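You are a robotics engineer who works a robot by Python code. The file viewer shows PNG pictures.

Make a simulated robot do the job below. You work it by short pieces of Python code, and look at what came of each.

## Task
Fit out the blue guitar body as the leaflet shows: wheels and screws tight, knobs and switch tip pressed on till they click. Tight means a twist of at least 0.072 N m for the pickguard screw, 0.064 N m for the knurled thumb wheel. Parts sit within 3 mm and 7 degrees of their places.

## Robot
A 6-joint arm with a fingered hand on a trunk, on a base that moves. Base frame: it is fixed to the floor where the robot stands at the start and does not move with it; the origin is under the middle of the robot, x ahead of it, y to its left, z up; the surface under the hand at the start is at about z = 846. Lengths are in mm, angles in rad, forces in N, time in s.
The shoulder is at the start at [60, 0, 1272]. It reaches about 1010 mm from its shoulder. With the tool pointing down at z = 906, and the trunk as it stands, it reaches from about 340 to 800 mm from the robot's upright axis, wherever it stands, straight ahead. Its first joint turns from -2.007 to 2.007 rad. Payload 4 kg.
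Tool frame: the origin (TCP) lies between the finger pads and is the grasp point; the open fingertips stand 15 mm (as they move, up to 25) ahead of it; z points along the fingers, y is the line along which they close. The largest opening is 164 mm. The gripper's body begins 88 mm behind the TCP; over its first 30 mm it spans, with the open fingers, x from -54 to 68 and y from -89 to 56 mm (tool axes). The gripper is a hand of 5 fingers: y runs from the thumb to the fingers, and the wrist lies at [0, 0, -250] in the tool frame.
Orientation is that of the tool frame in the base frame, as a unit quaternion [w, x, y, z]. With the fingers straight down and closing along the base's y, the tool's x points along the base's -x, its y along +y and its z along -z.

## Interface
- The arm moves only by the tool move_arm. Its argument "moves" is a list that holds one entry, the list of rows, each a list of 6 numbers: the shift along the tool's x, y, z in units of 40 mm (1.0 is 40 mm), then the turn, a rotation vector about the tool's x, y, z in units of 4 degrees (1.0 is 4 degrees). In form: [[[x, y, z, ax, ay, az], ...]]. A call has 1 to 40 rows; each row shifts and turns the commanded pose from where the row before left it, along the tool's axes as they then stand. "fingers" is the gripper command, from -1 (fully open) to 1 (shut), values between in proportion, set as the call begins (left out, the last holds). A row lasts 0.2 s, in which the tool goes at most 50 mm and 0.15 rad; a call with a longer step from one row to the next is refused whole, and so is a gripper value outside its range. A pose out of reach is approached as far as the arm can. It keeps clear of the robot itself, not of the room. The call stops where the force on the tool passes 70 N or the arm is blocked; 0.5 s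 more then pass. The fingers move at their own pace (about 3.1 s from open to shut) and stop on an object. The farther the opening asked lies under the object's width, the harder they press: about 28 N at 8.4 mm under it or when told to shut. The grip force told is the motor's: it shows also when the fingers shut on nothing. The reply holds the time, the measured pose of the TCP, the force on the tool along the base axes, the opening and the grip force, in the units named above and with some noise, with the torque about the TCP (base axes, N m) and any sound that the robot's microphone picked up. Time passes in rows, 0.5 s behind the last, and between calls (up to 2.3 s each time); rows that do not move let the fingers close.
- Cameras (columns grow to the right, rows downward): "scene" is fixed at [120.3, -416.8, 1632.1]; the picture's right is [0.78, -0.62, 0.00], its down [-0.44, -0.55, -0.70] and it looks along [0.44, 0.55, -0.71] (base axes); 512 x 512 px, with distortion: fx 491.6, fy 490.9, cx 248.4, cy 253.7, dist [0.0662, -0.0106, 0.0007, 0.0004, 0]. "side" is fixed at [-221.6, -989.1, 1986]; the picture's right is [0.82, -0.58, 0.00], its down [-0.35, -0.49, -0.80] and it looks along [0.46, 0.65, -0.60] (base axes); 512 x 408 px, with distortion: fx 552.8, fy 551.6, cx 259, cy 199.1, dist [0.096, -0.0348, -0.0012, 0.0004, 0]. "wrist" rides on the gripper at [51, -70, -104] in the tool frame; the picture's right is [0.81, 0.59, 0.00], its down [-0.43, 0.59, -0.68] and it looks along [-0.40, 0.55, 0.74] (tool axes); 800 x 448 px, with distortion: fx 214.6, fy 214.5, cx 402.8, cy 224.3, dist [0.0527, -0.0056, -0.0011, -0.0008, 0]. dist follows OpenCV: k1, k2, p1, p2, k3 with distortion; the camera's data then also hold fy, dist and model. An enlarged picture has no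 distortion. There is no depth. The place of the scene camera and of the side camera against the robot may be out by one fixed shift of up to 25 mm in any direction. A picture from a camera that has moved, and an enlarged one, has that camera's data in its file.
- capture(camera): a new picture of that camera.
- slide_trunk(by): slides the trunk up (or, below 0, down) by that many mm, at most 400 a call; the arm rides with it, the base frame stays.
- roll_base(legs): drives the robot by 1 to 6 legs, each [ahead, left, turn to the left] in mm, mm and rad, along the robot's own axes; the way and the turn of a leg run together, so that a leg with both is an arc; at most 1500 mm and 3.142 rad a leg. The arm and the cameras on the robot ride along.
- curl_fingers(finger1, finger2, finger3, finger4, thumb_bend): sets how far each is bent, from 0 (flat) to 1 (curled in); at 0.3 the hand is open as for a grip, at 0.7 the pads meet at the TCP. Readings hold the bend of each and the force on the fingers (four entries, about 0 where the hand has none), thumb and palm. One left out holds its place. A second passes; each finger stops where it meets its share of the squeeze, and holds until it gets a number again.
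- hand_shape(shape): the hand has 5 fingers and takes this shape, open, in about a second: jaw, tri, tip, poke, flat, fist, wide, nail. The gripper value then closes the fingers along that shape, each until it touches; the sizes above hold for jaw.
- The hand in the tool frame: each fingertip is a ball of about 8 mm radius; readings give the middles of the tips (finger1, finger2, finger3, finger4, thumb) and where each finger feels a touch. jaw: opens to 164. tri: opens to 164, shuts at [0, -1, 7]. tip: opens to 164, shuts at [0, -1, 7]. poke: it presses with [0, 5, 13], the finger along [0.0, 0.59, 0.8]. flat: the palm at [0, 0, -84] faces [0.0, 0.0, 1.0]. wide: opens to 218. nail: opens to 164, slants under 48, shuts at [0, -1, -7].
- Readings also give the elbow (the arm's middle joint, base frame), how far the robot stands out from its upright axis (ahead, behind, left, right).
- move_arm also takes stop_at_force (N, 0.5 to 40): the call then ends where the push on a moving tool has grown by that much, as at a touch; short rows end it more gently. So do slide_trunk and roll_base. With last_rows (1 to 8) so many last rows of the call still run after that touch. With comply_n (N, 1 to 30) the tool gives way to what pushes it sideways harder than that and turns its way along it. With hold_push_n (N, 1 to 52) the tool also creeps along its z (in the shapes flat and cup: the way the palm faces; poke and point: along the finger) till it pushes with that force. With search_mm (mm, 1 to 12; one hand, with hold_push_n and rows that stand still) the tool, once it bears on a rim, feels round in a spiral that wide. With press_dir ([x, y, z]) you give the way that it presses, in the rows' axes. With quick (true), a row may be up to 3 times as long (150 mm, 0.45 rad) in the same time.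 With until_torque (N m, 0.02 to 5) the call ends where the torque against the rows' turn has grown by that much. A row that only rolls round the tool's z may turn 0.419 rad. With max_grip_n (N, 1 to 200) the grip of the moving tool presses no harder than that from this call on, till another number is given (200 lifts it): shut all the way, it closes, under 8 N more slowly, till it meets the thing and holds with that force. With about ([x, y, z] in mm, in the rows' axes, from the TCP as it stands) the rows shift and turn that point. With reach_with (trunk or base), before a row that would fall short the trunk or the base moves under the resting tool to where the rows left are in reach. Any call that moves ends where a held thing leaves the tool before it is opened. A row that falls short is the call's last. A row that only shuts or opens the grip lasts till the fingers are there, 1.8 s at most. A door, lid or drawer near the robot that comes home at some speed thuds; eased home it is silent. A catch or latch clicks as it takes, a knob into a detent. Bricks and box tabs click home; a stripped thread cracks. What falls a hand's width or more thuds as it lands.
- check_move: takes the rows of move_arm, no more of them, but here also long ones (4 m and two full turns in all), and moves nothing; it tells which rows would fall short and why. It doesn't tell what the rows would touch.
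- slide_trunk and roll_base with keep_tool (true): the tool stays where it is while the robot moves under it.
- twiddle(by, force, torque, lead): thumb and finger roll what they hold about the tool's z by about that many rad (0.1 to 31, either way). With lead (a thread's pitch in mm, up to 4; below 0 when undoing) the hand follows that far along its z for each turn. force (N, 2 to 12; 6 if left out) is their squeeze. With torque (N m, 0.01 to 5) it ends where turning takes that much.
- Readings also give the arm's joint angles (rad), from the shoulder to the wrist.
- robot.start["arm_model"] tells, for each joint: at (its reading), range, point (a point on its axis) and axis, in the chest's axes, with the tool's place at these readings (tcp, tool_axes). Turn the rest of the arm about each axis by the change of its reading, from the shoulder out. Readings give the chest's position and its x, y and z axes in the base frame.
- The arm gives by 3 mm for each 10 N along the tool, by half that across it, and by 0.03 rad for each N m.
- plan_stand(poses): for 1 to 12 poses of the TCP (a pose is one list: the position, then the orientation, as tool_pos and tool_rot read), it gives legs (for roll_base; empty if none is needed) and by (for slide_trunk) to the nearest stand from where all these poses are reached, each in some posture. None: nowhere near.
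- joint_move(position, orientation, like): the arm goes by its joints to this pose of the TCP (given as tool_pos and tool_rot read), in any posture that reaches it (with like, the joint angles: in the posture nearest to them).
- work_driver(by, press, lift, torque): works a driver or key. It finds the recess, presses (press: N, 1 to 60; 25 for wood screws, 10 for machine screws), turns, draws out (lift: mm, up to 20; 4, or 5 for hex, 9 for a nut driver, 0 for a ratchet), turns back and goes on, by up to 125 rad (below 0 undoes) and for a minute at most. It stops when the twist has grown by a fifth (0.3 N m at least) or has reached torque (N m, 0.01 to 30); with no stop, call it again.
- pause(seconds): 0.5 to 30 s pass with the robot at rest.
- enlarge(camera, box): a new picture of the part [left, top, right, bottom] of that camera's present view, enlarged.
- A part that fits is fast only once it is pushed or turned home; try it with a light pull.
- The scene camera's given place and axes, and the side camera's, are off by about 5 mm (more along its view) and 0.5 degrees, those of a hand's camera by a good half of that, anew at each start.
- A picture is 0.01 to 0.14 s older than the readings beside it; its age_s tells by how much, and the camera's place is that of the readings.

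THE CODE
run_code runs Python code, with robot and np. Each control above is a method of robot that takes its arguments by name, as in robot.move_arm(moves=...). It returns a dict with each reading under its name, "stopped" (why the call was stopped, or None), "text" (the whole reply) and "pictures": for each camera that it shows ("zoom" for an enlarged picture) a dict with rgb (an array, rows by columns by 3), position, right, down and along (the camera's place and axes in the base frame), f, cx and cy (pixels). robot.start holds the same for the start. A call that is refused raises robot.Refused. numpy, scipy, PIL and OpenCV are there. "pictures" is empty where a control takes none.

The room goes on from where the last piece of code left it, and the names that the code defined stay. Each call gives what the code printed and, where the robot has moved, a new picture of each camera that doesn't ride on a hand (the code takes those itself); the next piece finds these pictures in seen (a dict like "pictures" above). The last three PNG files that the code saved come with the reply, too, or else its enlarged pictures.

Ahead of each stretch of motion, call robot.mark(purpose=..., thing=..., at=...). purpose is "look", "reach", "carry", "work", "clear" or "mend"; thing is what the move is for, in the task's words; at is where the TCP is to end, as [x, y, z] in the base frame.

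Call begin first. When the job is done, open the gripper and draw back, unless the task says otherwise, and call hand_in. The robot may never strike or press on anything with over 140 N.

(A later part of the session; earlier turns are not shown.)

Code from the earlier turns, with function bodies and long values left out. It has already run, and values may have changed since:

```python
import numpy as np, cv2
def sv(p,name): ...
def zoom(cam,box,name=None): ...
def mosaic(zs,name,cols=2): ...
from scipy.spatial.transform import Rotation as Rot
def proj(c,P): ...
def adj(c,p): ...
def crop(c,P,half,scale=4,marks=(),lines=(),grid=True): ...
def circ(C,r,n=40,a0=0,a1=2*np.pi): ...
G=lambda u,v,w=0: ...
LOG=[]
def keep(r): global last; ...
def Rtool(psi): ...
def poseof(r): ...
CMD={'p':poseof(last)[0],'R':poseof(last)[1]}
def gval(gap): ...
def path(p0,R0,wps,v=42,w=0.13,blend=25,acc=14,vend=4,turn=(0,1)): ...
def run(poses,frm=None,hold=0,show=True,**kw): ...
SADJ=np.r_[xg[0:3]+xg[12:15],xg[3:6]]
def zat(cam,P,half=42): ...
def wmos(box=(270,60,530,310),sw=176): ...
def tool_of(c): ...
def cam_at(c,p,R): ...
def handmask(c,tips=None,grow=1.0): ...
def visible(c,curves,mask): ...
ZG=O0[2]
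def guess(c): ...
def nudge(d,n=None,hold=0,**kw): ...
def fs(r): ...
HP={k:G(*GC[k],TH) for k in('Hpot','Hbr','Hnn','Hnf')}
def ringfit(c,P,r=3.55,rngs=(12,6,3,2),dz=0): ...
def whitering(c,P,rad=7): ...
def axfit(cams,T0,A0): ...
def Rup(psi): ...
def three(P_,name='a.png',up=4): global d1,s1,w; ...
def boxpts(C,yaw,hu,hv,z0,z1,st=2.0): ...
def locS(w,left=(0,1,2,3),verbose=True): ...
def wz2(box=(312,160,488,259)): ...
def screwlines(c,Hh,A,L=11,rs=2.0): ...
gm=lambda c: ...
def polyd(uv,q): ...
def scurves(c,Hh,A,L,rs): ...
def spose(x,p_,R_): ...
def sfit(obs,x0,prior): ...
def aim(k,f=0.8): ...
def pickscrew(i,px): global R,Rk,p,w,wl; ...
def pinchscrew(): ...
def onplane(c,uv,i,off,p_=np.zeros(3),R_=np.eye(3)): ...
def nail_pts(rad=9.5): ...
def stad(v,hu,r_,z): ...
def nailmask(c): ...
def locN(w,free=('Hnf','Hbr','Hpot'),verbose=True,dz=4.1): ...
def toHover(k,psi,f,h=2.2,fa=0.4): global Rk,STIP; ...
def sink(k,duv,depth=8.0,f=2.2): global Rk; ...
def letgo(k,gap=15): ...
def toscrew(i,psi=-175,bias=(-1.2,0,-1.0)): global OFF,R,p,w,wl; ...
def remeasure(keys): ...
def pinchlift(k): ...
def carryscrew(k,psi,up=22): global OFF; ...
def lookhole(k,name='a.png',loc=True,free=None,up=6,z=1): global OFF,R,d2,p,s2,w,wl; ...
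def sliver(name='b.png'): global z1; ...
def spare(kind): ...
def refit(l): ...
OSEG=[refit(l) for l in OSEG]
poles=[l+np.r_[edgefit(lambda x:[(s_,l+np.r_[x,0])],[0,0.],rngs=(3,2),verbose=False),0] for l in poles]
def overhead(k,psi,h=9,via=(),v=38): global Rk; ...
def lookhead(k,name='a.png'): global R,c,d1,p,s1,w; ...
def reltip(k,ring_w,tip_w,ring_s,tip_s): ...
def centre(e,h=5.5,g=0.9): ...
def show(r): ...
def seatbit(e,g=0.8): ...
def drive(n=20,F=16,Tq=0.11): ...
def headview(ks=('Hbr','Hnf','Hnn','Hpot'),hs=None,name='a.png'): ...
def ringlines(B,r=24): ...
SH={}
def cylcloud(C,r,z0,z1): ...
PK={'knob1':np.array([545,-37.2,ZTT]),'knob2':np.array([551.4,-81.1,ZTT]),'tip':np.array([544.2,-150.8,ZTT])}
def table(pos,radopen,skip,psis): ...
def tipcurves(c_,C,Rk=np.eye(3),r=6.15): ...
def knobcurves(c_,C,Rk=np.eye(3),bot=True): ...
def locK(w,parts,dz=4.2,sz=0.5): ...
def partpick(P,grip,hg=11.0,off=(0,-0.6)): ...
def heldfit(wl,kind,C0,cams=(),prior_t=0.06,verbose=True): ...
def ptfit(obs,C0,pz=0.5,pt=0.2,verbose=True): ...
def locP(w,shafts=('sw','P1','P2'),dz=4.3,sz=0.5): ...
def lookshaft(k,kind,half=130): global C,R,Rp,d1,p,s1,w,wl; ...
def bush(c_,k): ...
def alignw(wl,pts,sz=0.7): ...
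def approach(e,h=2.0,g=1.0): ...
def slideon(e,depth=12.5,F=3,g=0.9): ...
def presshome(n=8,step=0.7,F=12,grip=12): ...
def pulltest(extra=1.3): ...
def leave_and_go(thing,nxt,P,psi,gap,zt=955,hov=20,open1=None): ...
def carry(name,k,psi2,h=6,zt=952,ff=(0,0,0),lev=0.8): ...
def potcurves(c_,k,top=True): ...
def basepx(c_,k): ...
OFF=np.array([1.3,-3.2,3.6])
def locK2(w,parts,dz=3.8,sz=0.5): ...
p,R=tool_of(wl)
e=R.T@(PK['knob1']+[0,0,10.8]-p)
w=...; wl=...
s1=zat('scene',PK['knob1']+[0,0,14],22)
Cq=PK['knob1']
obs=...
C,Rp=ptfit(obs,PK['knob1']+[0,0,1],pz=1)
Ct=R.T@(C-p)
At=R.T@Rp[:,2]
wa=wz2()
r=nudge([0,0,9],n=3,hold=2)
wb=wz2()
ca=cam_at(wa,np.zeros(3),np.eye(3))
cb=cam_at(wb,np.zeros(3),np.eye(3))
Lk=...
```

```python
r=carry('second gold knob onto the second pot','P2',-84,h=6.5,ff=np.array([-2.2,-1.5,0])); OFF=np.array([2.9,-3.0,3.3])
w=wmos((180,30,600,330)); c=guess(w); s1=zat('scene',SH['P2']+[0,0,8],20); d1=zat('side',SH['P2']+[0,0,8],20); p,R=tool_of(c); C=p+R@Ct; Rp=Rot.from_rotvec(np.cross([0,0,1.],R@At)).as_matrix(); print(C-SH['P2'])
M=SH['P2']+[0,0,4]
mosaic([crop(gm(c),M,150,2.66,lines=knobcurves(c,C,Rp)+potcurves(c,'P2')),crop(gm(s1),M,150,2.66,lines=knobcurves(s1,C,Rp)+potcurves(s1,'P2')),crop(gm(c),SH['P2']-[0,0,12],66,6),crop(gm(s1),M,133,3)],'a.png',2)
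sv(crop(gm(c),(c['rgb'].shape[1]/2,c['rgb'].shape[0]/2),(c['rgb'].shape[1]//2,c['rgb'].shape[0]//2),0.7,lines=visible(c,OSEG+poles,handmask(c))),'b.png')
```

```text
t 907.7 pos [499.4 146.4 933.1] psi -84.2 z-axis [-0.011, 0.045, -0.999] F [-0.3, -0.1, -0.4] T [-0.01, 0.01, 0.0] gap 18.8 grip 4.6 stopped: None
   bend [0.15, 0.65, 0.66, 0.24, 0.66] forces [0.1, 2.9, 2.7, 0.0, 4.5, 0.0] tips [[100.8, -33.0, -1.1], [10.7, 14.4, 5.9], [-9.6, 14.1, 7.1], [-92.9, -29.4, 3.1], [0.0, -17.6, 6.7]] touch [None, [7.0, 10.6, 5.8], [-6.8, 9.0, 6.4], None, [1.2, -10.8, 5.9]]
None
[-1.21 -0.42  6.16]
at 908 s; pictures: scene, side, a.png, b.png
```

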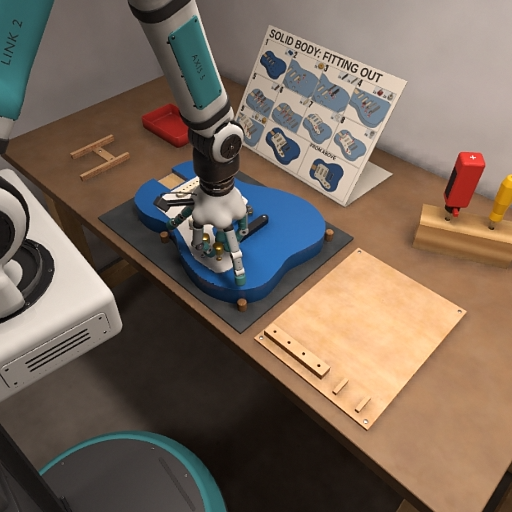

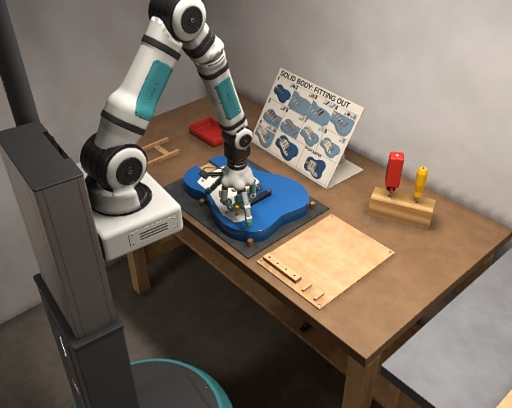

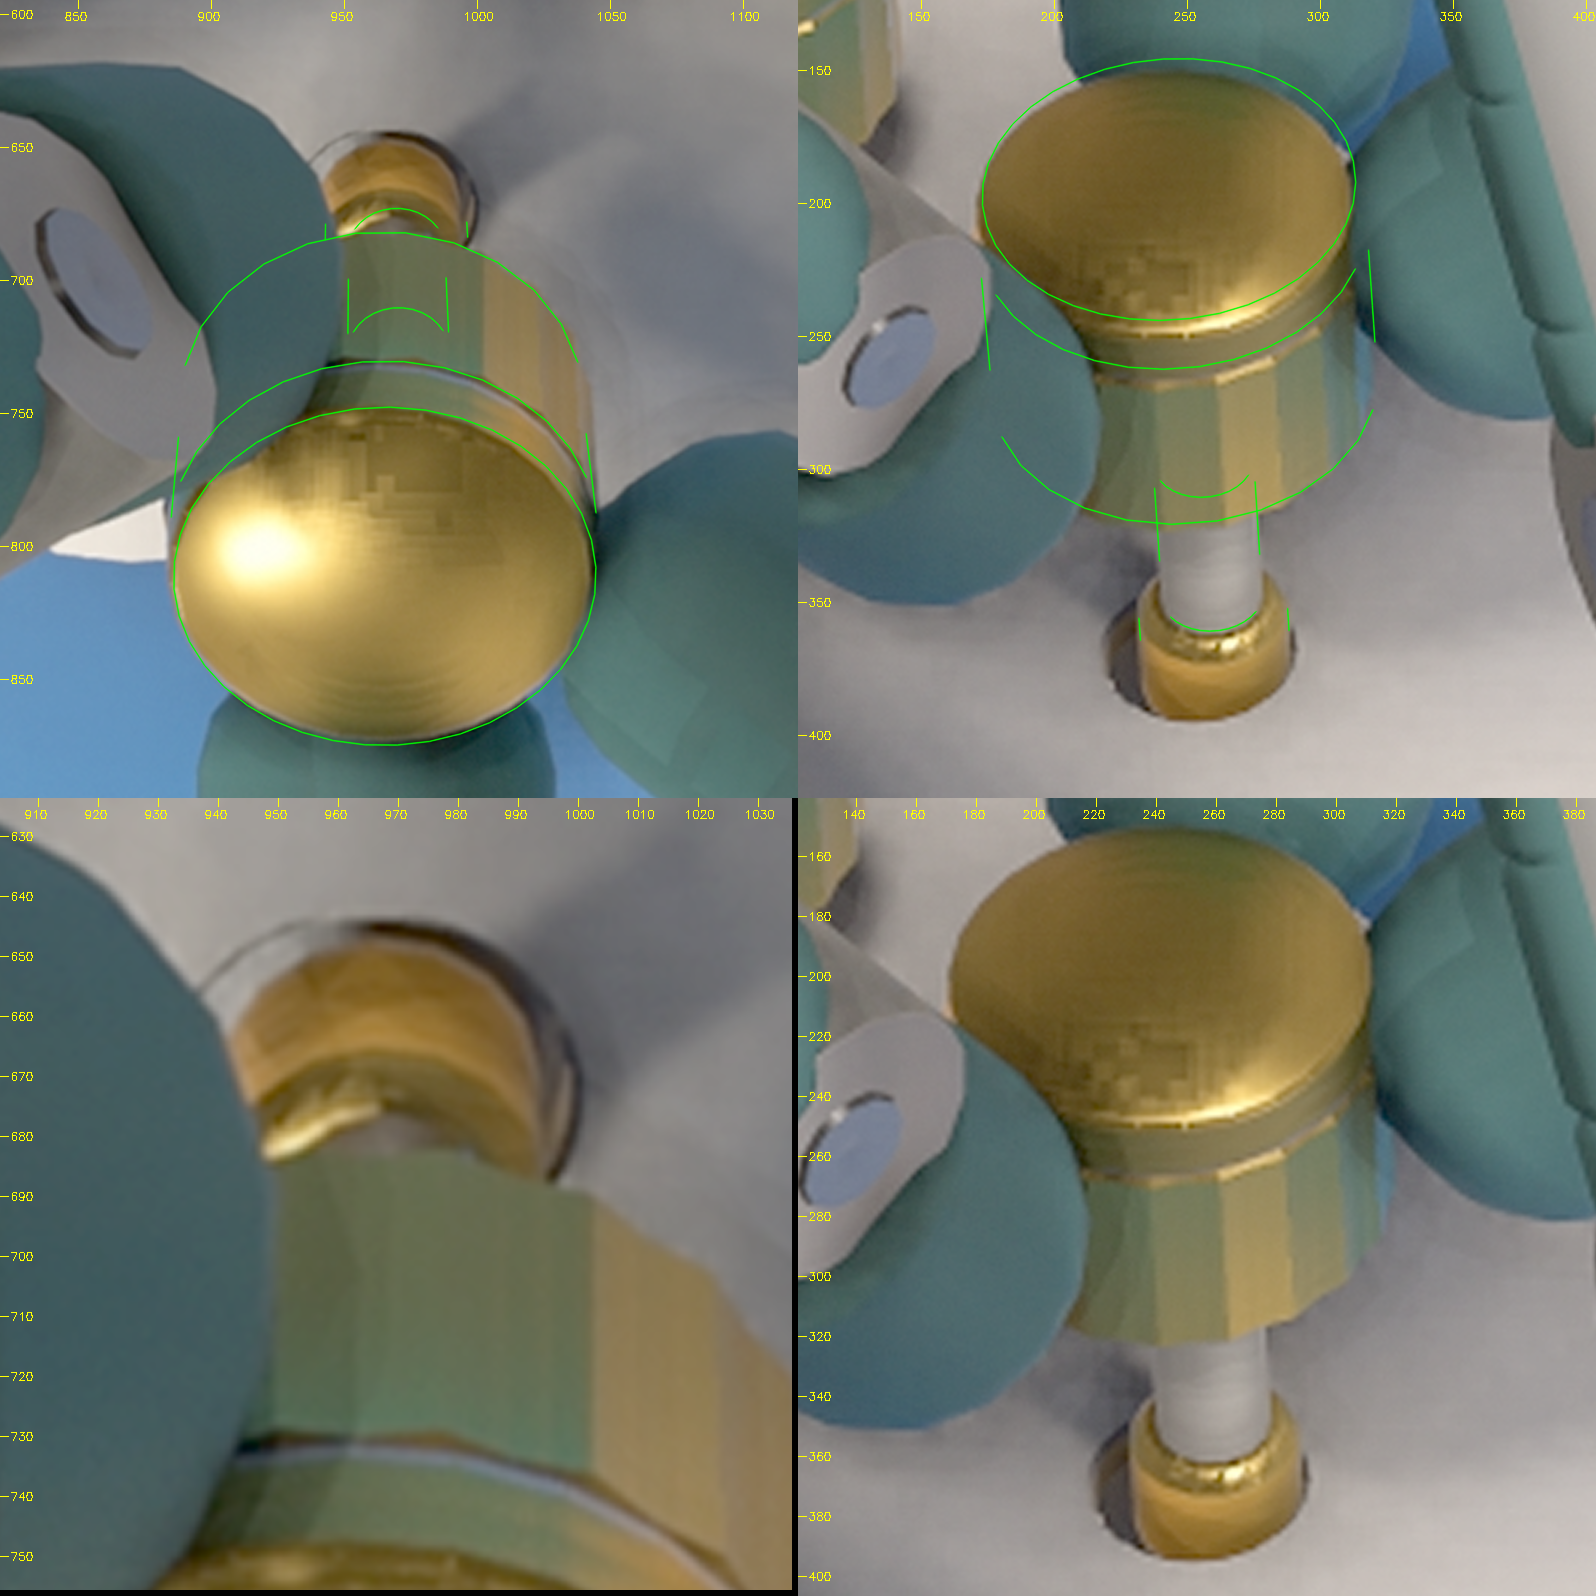

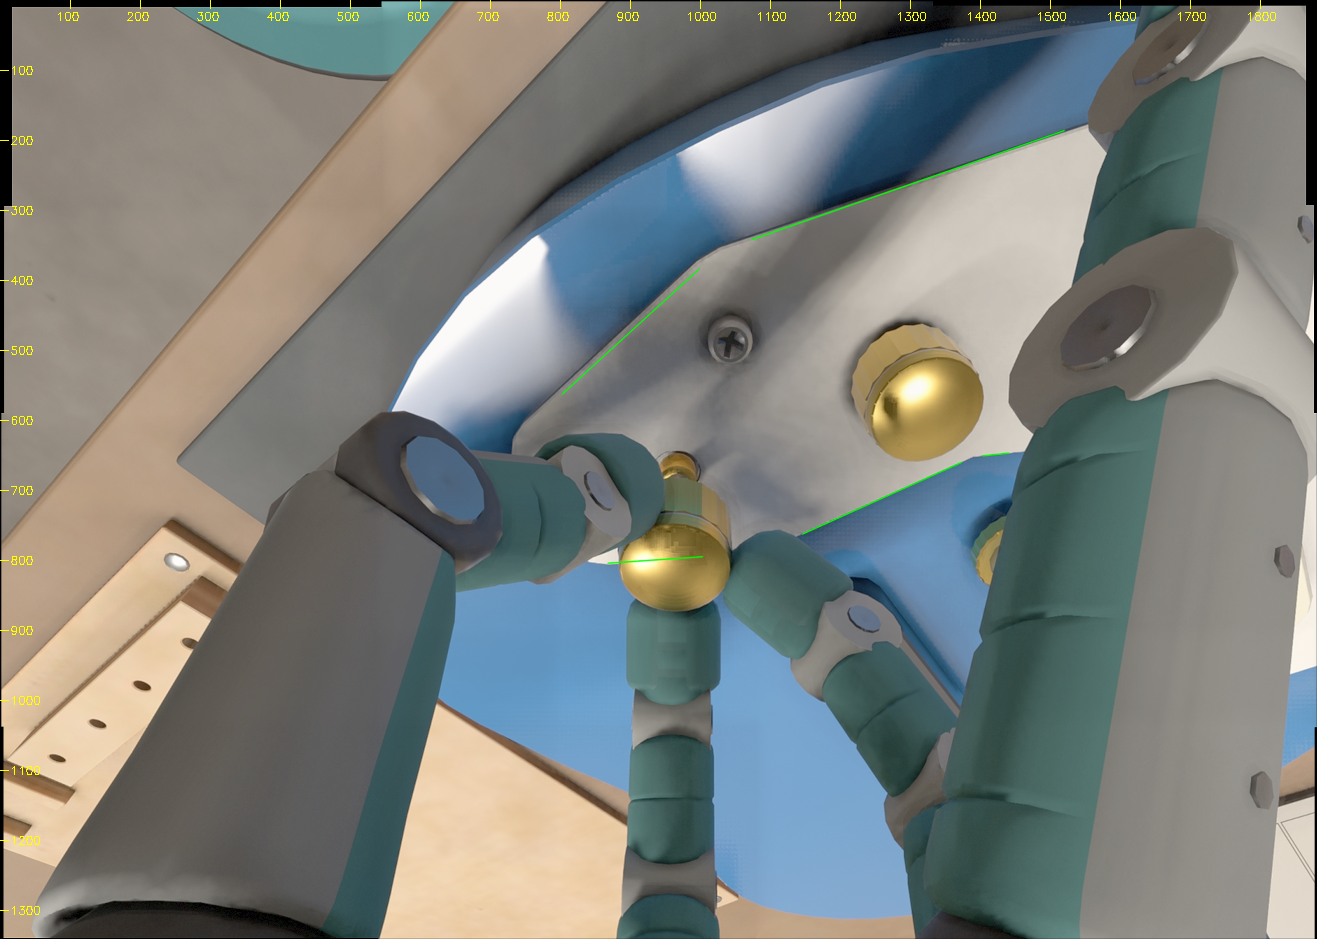

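```python
print(proj(c,basepx(c,'P2')),proj(c,HP['Hpot']+[0,0,4.7]))
wl=alignw(c,[(basepx(c,'P2'),(968.3,676.3))],sz=0.5); p,R=tool_of(wl); print(p,p-poseof(last)[0])
obs=[(wl,16.2,10.75,q_) for q_ in ((965,748),(1010,759),(1043.5,808),(966,872.5),(886,808),(897,779))]+[(wl,12.6,11.1,q_) for q_ in ((965,730),(1000,736),(1022,749))]+[(wl,0,11.2,q_) for q_ in ((965,682),(1002,690),(1022,703))]+[(s1,16.2,10.75,q_) for q_ in ((171,203),(200,162),(245,150.5),(290,163),(311.5,197),(236,250),(280,239))]+[(s1,0,11.2,q_) for q_ in ((220,320),(243,323),(265,320),(286,313),(303,300))]+[(s1,12.6,11.1,(240,268))]
C,Rp=ptfit(obs,p+R@Ct,pz=2); print('bottom-shaft',C-SH['P2'],'tilt',np.degrees(Rp[:2,2]),'in tool',R.T@(C-p),R.T@Rp[:,2])
mosaic([crop(gm(z_),SH['P2']+[0,0,4],150,2.66,lines=knobcurves(z_,C,Rp)+potcurves(z_,'P2')) for z_ in (wl,s1)],'a.png',2)
```

```text
[969.35 672.84] [1043.02  487.81]
shift [-0.43  0.45 -0.04] res [ 0. -0.]
[501.23 144.01 936.15] [ 1.83 -2.39  3.05]
res [-0.9 -0.1  0.1 -0.2 -0.4 -1.3 -0.4  0.5  0.4 -1.4 -1.  -0.3  0.6 -2.1 -2.1 -2.1 -0.5  1.5 -0.2 -0.9 -0.8 -1.5 -1.1 -1.9  1.4]
bottom-shaft [-1.33  0.07  5.32] tilt [-0.46 -0.63] in tool [-0.27  0.76 17.71] [ 0.03 -0.02 -1.  ]
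at 908 s; pictures: a.png
```

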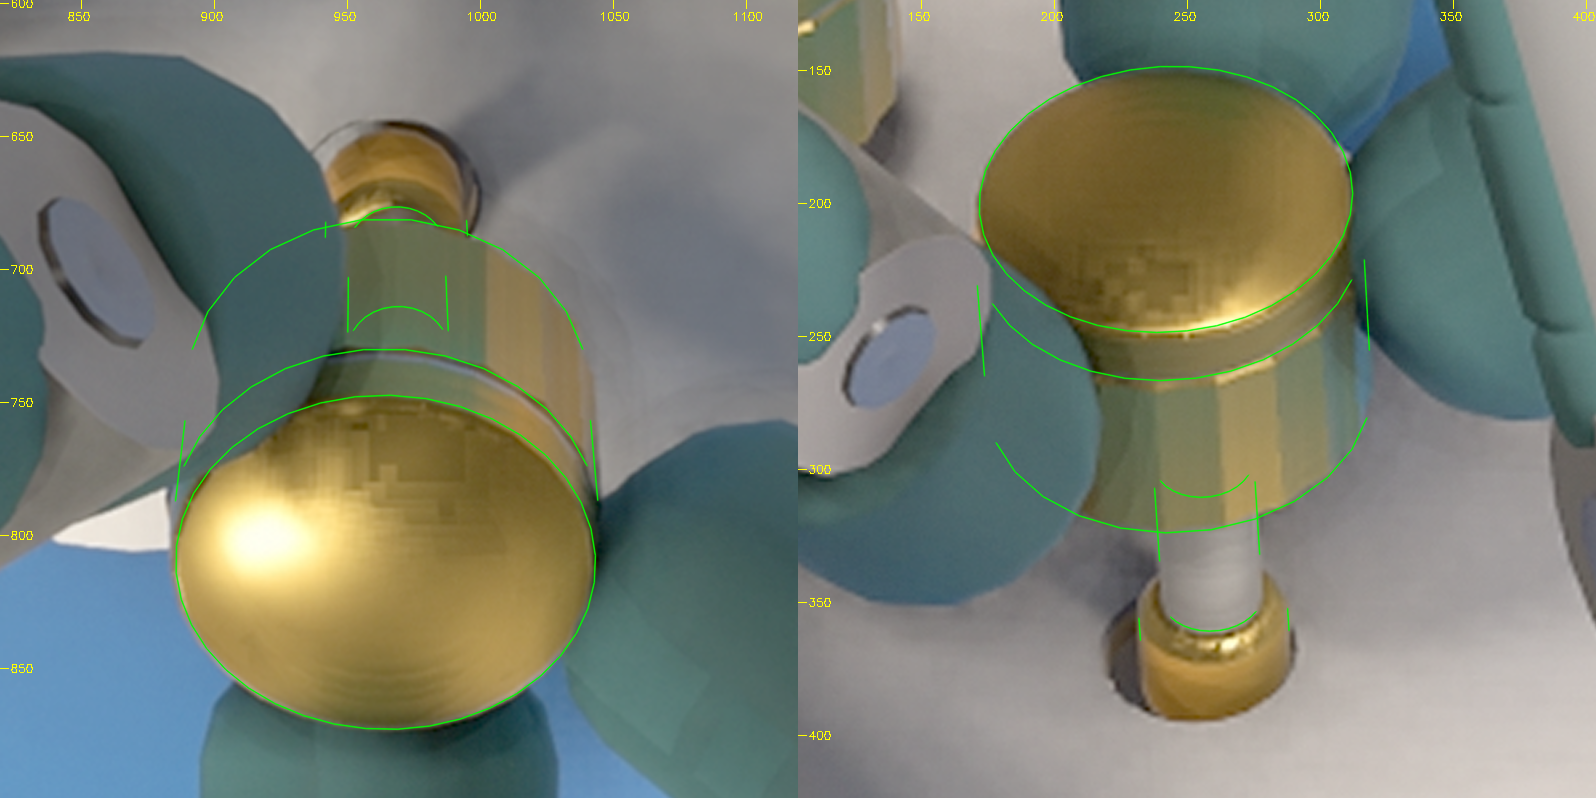

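```python
Ct=R.T@(C-p); At=R.T@Rp[:,2]; CMD['p']=p.copy(); OFF=p-poseof(last)[0]; z_before=last['tool_pos'][2]; e=C-SH['P2']
robot.mark(purpose='work',thing='second gold knob',at=(poseof(last)[0]-[0,0,17.5]).tolist())
r=slideon(e,depth=14,g=0.85,F=4); print('depth on shaft',z_before-r['tool_pos'][2]-e[2],r.get('heard'))
s1=zat('scene',SH['P2']+[0,0,0],20); w=wz2(); c=guess(w); Cs2=np.r_[SH['P2'][:2],ZG+7]
mosaic([crop(gm(c),SH['P2']+[0,0,-3],130,3),crop(gm(s1),SH['P2']+[0,0,-3],130,3,lines=knobcurves(s1,Cs2))],'a.png',2)
```

```text
t 911.2 pos [501.3 144.8 914. ] psi -84.2 z-axis [-0.011, 0.045, -0.999] F [0.4, 0.7, 0.8] T [0.04, 0.01, -0.02] gap 19.0 grip 6.7 stopped: stopped in row 13: the force on the tool changed by as much as was asked; the commanded pose now lies on the row's line, as far along as the tool got
   bend [0.16, 0.65, 0.66, 0.26, 0.65] forces [0.1, 3.5, 3.5, 0.0, 5.7, 0.1] tips [[100.8, -32.8, 0.8], [10.7, 14.4, 5.9], [-9.2, 14.4, 6.3], [-91.5, -29.1, 4.1], [-0.5, -16.0, 5.6]] touch [None, [7.5, 10.6, 6.4], [-6.3, 9.4, 5.9], None, [0.9, -10.9, 6.6]]
[]
depth on shaft 13.780897847905976 snap
at 911 s; pictures: scene, side, a.png
```

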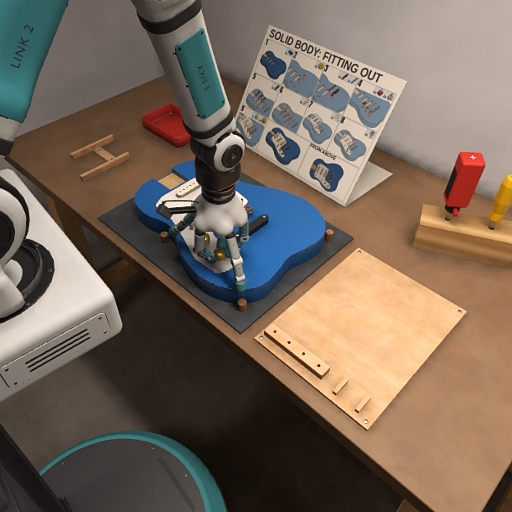

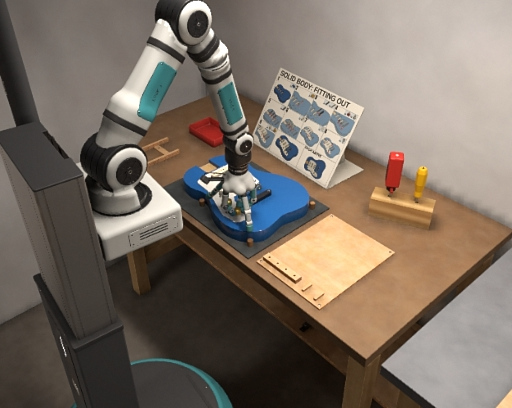

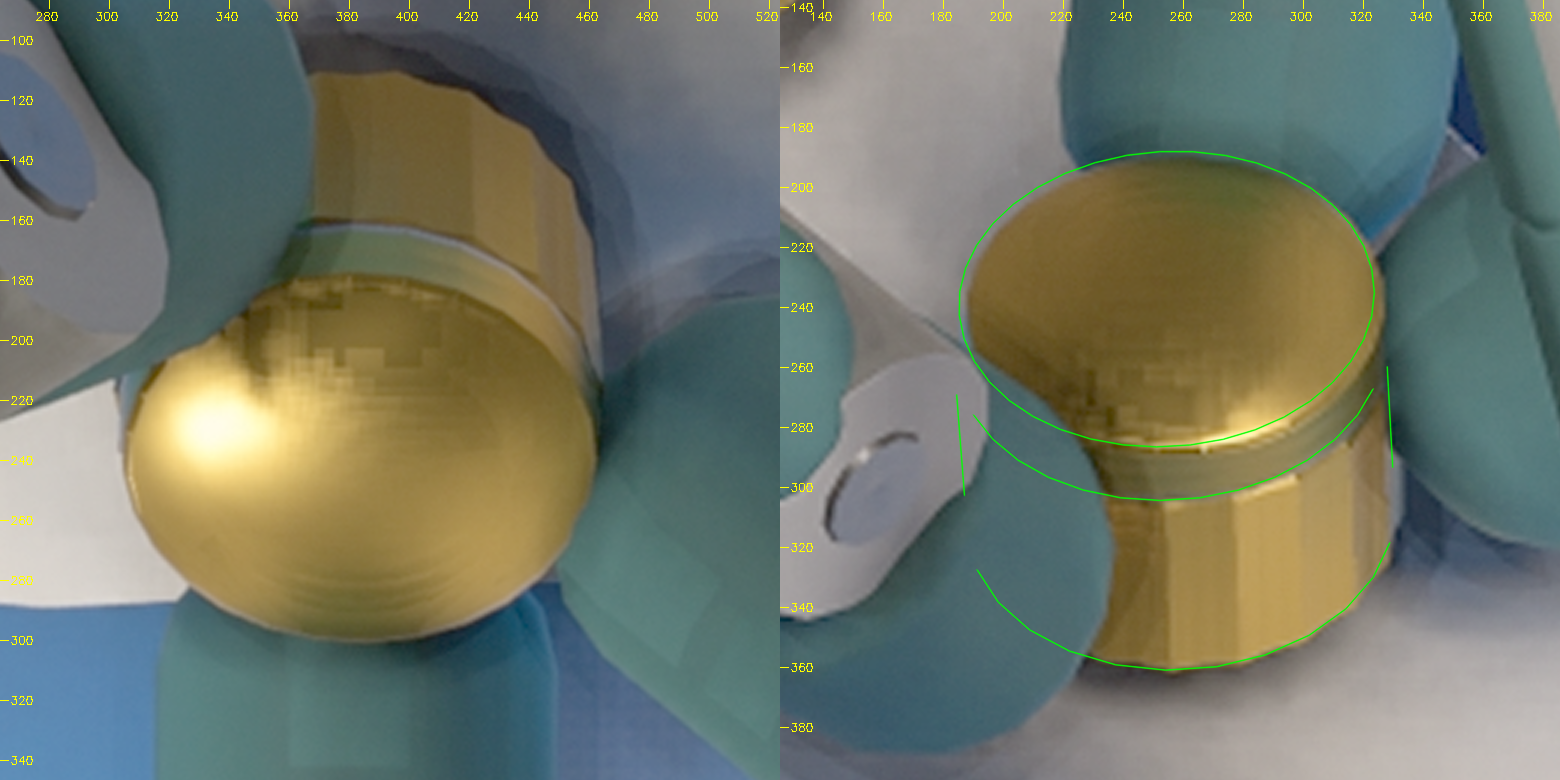

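```python
sprev=s1; r=pulltest(extra=1.3); s1=zat('scene',SH['P2']+[0,0,0],20)
mosaic([crop(gm(z_),SH['P2']+[0,0,-3],110,3.5,lines=knobcurves(z_,Cs2)) for z_ in (sprev,s1)],'a.png',2)
```

```text
t 912.6 pos [500.  146.  915.7] psi -84.2 z-axis [-0.011, 0.045, -0.999] F [0.0, 0.8, -3.5] T [-0.03, -0.01, 0.03] gap 18.2 grip 7.1 stopped: None
mean [-0.4, 1.28, -2.43] None
at 913 s; pictures: scene, side, a.png
```

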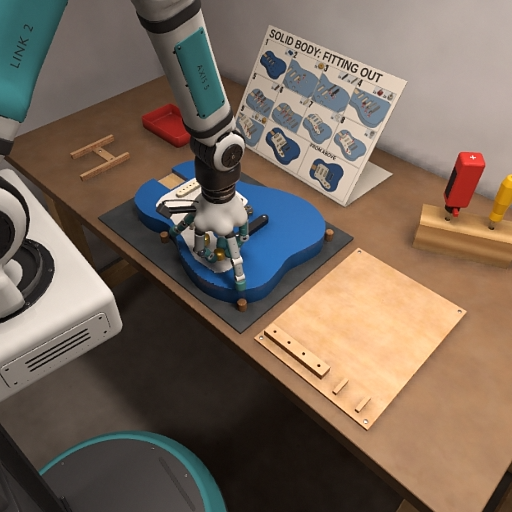

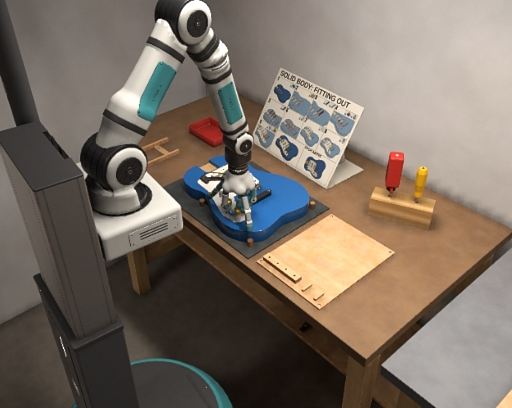

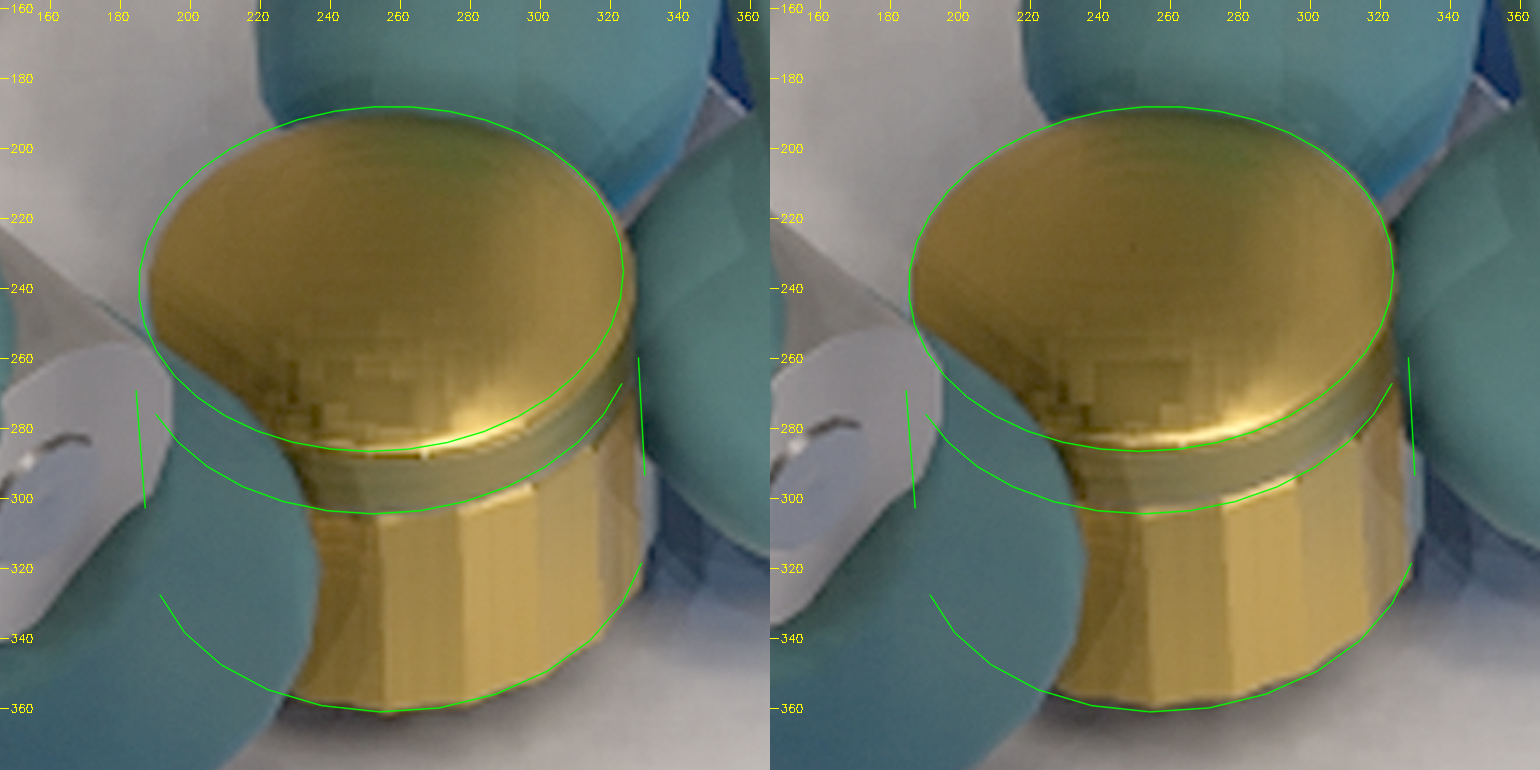

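```python
q=CMD['p'].copy(); end=np.array([540,-130,1080.])
robot.mark(purpose='clear',thing='second gold knob',at=(end-OFF).tolist())
r=run([],hold=1,fingers=gval(33),show=False); print('released',r['finger forces'],r['finger_gap'],r.get('heard'))
ps=path(q,CMD['R'],{'p':[q+[0,0,105],end],'R':Rtool(-84)},blend=60,v=36,acc=8)
k=[i for i,(pp_,_) in enumerate(ps) if pp_[2]>q[2]+42][0]+1
r=run(ps[:k],show=False); r=run(ps[k:],hold=3,fingers=-1,max_grip_n=200); fs(r); print(r.get('heard'))
SF=zoom('scene',[120,140,340,320]); DF=zoom('side',[170,140,330,268])
mosaic([cv2.resize(gm(adj(SF,SADJ))['rgb'],None,fx=2,fy=2,interpolation=cv2.INTER_CUBIC)],'a.png',1)
```

```text
released [0.1, 0.0, 0.1, 0.0, 0.0, 0.1] 33.9 None
t 919.1 pos [ 535.1 -126.3 1078.2] psi -84.1 z-axis [0.007, 0.002, -1.0] F [0.5, 0.7, 0.8] T [-0.01, 0.0, -0.01] gap 164.0 grip 0.0 stopped: None
   bend [0.0, 0.3, 0.29, 0.0, 0.3] forces [0.0, 0.1, 0.0, 0.0, 0.0, 0.0] tips [[112.7, -37.4, -11.0], [53.3, 73.1, 7.0], [-52.9, 72.8, 6.2], [-111.4, -36.9, -11.2], [0.1, -90.2, 7.3]] touch None
None
at 919 s; pictures: scene, side, a.png
```

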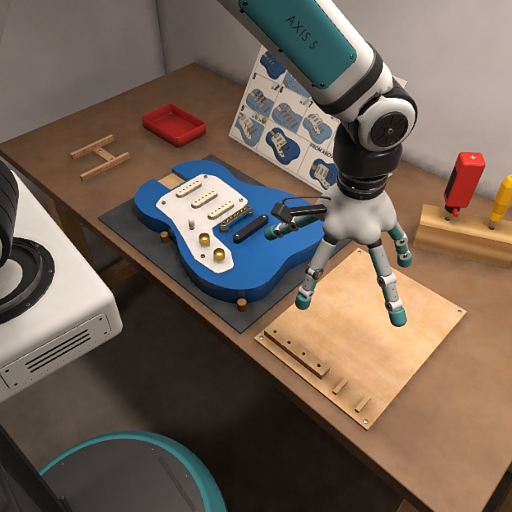

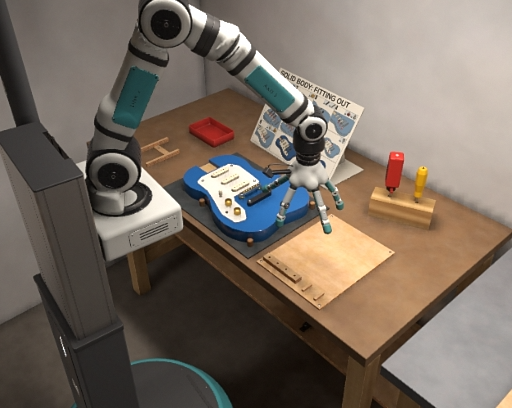

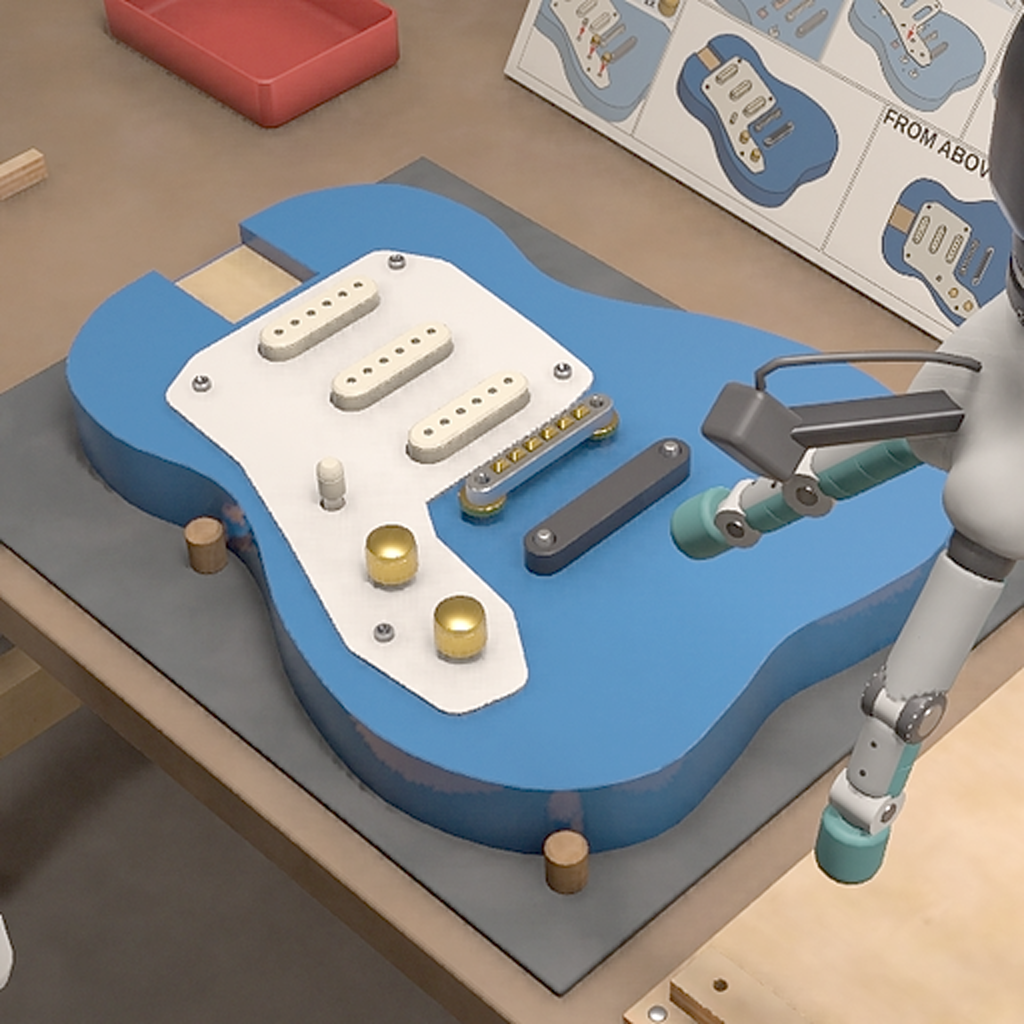

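```python
ims=[]
for P,h in ((SH['sw']+[0,0,-4],14),(SH['P1']+[0,0,-4],14),(SH['P2']+[0,0,-4],14)):
    z=zat('scene',P,h); ims.append(crop(gm(z),P,130,2,grid=False))
for P,h in ((G(0,-70,8),34),(G(0,50,8),45)):
    z=zat('scene',P,h); ims.append(cv2.resize(gm(z)['rgb'],(520,520)))
hs=[crop(gm(zat('scene',HP[k]+[0,0,3],10)),HP[k]+[0,0,3],52,2.5,grid=False) for k in HP]; ims.append(np.vstack([np.hstack(hs[:2]),np.hstack(hs[2:])]))
mosaic(ims,'a.png',3)
a0=robot.start['pictures']['scene']['rgb']; a1=robot.capture(camera='scene')['pictures']['scene']['rgb']
b0=robot.start['pictures']['side']['rgb']; b1=robot.capture(camera='side')['pictures']['side']['rgb']
mosaic([cv2.resize(x,None,fx=1.6,fy=1.6) for x in (a0,a1,b0,b1)],'b.png',2)
print([(r_['t'],r_['heard']) for r_ in LOG if r_.get('heard')])
```

```text
[(872.7, 'snap'), (891.1, 'snap'), (911.2, 'snap')]
at 919 s; pictures: a.png, b.png
```

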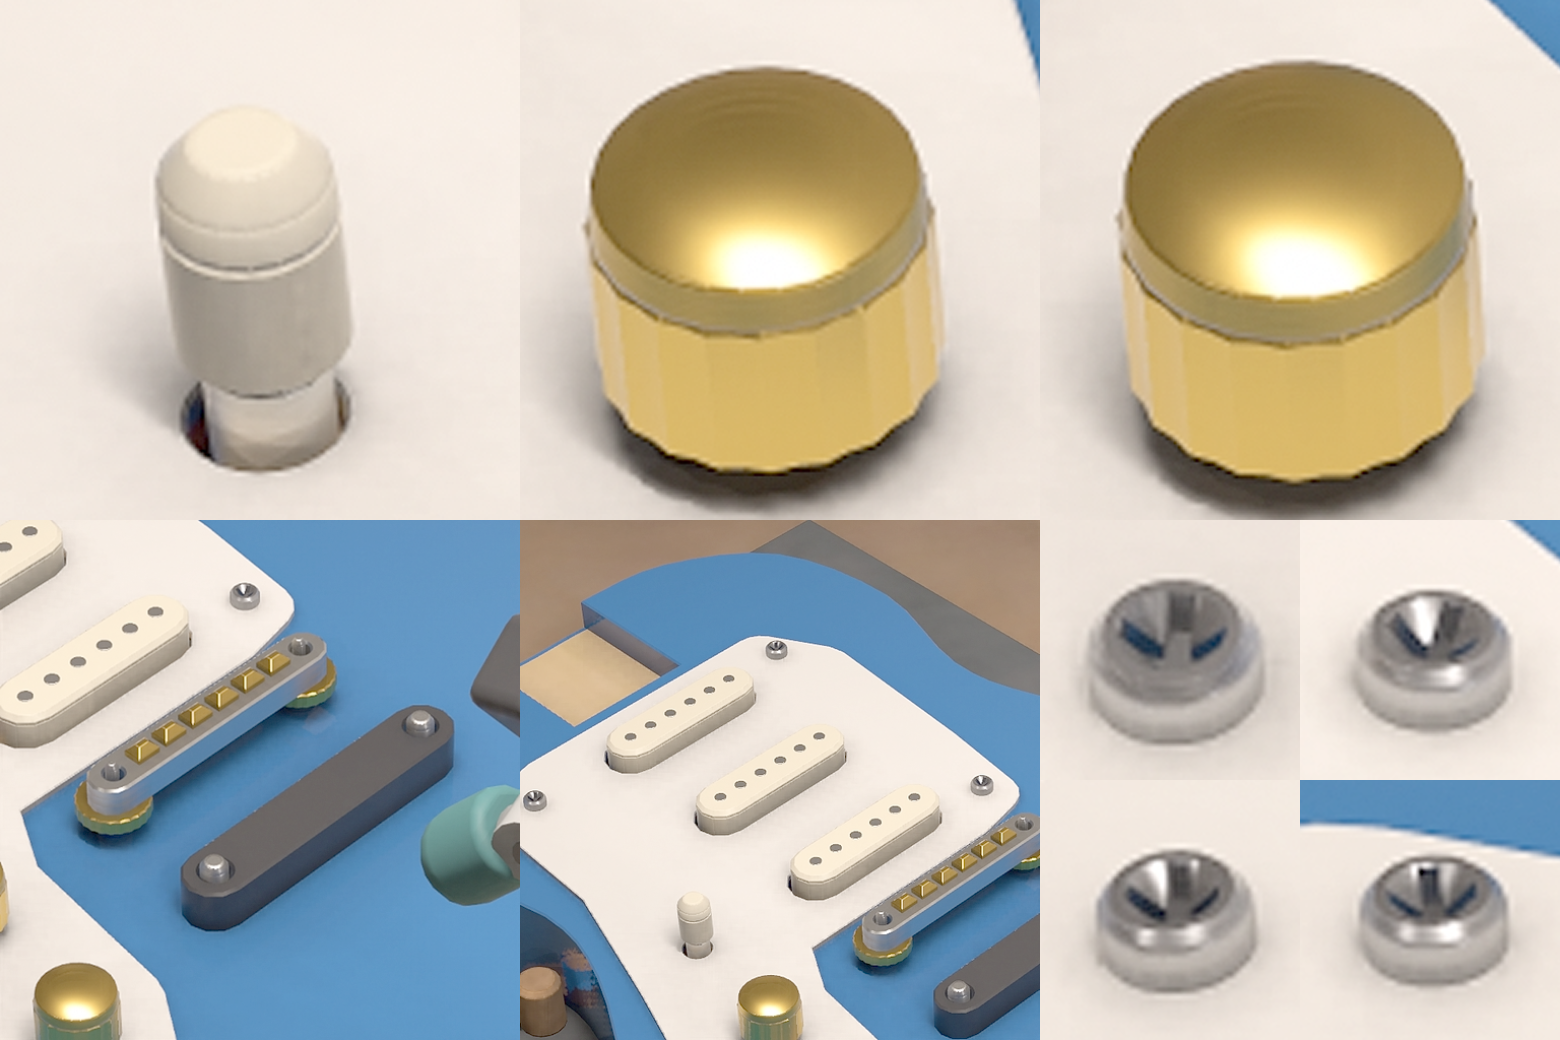

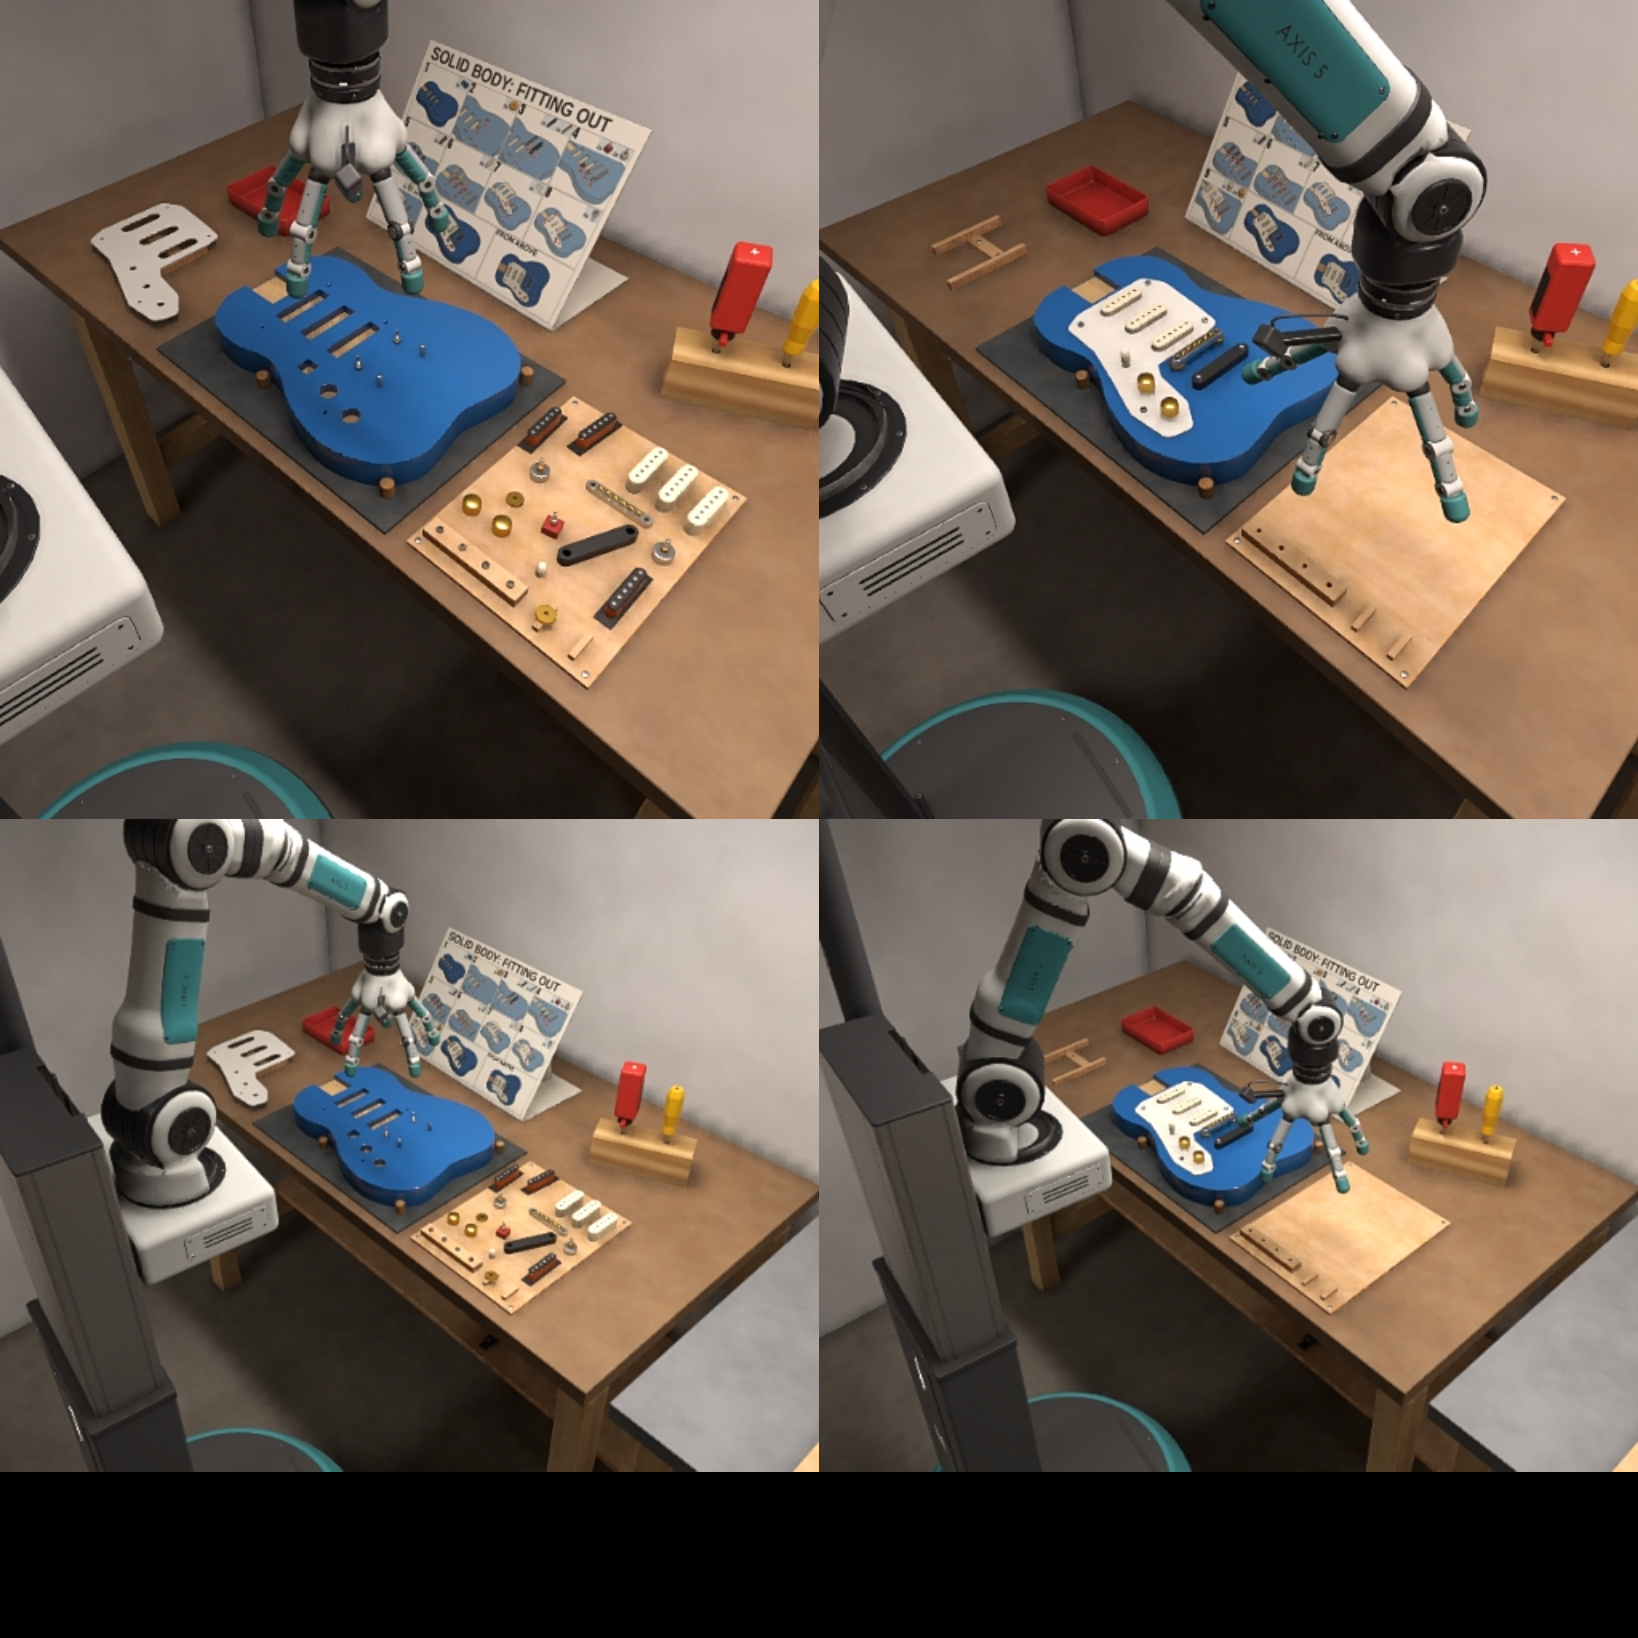

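Request:
hand_in()

```text
Handed in.
```

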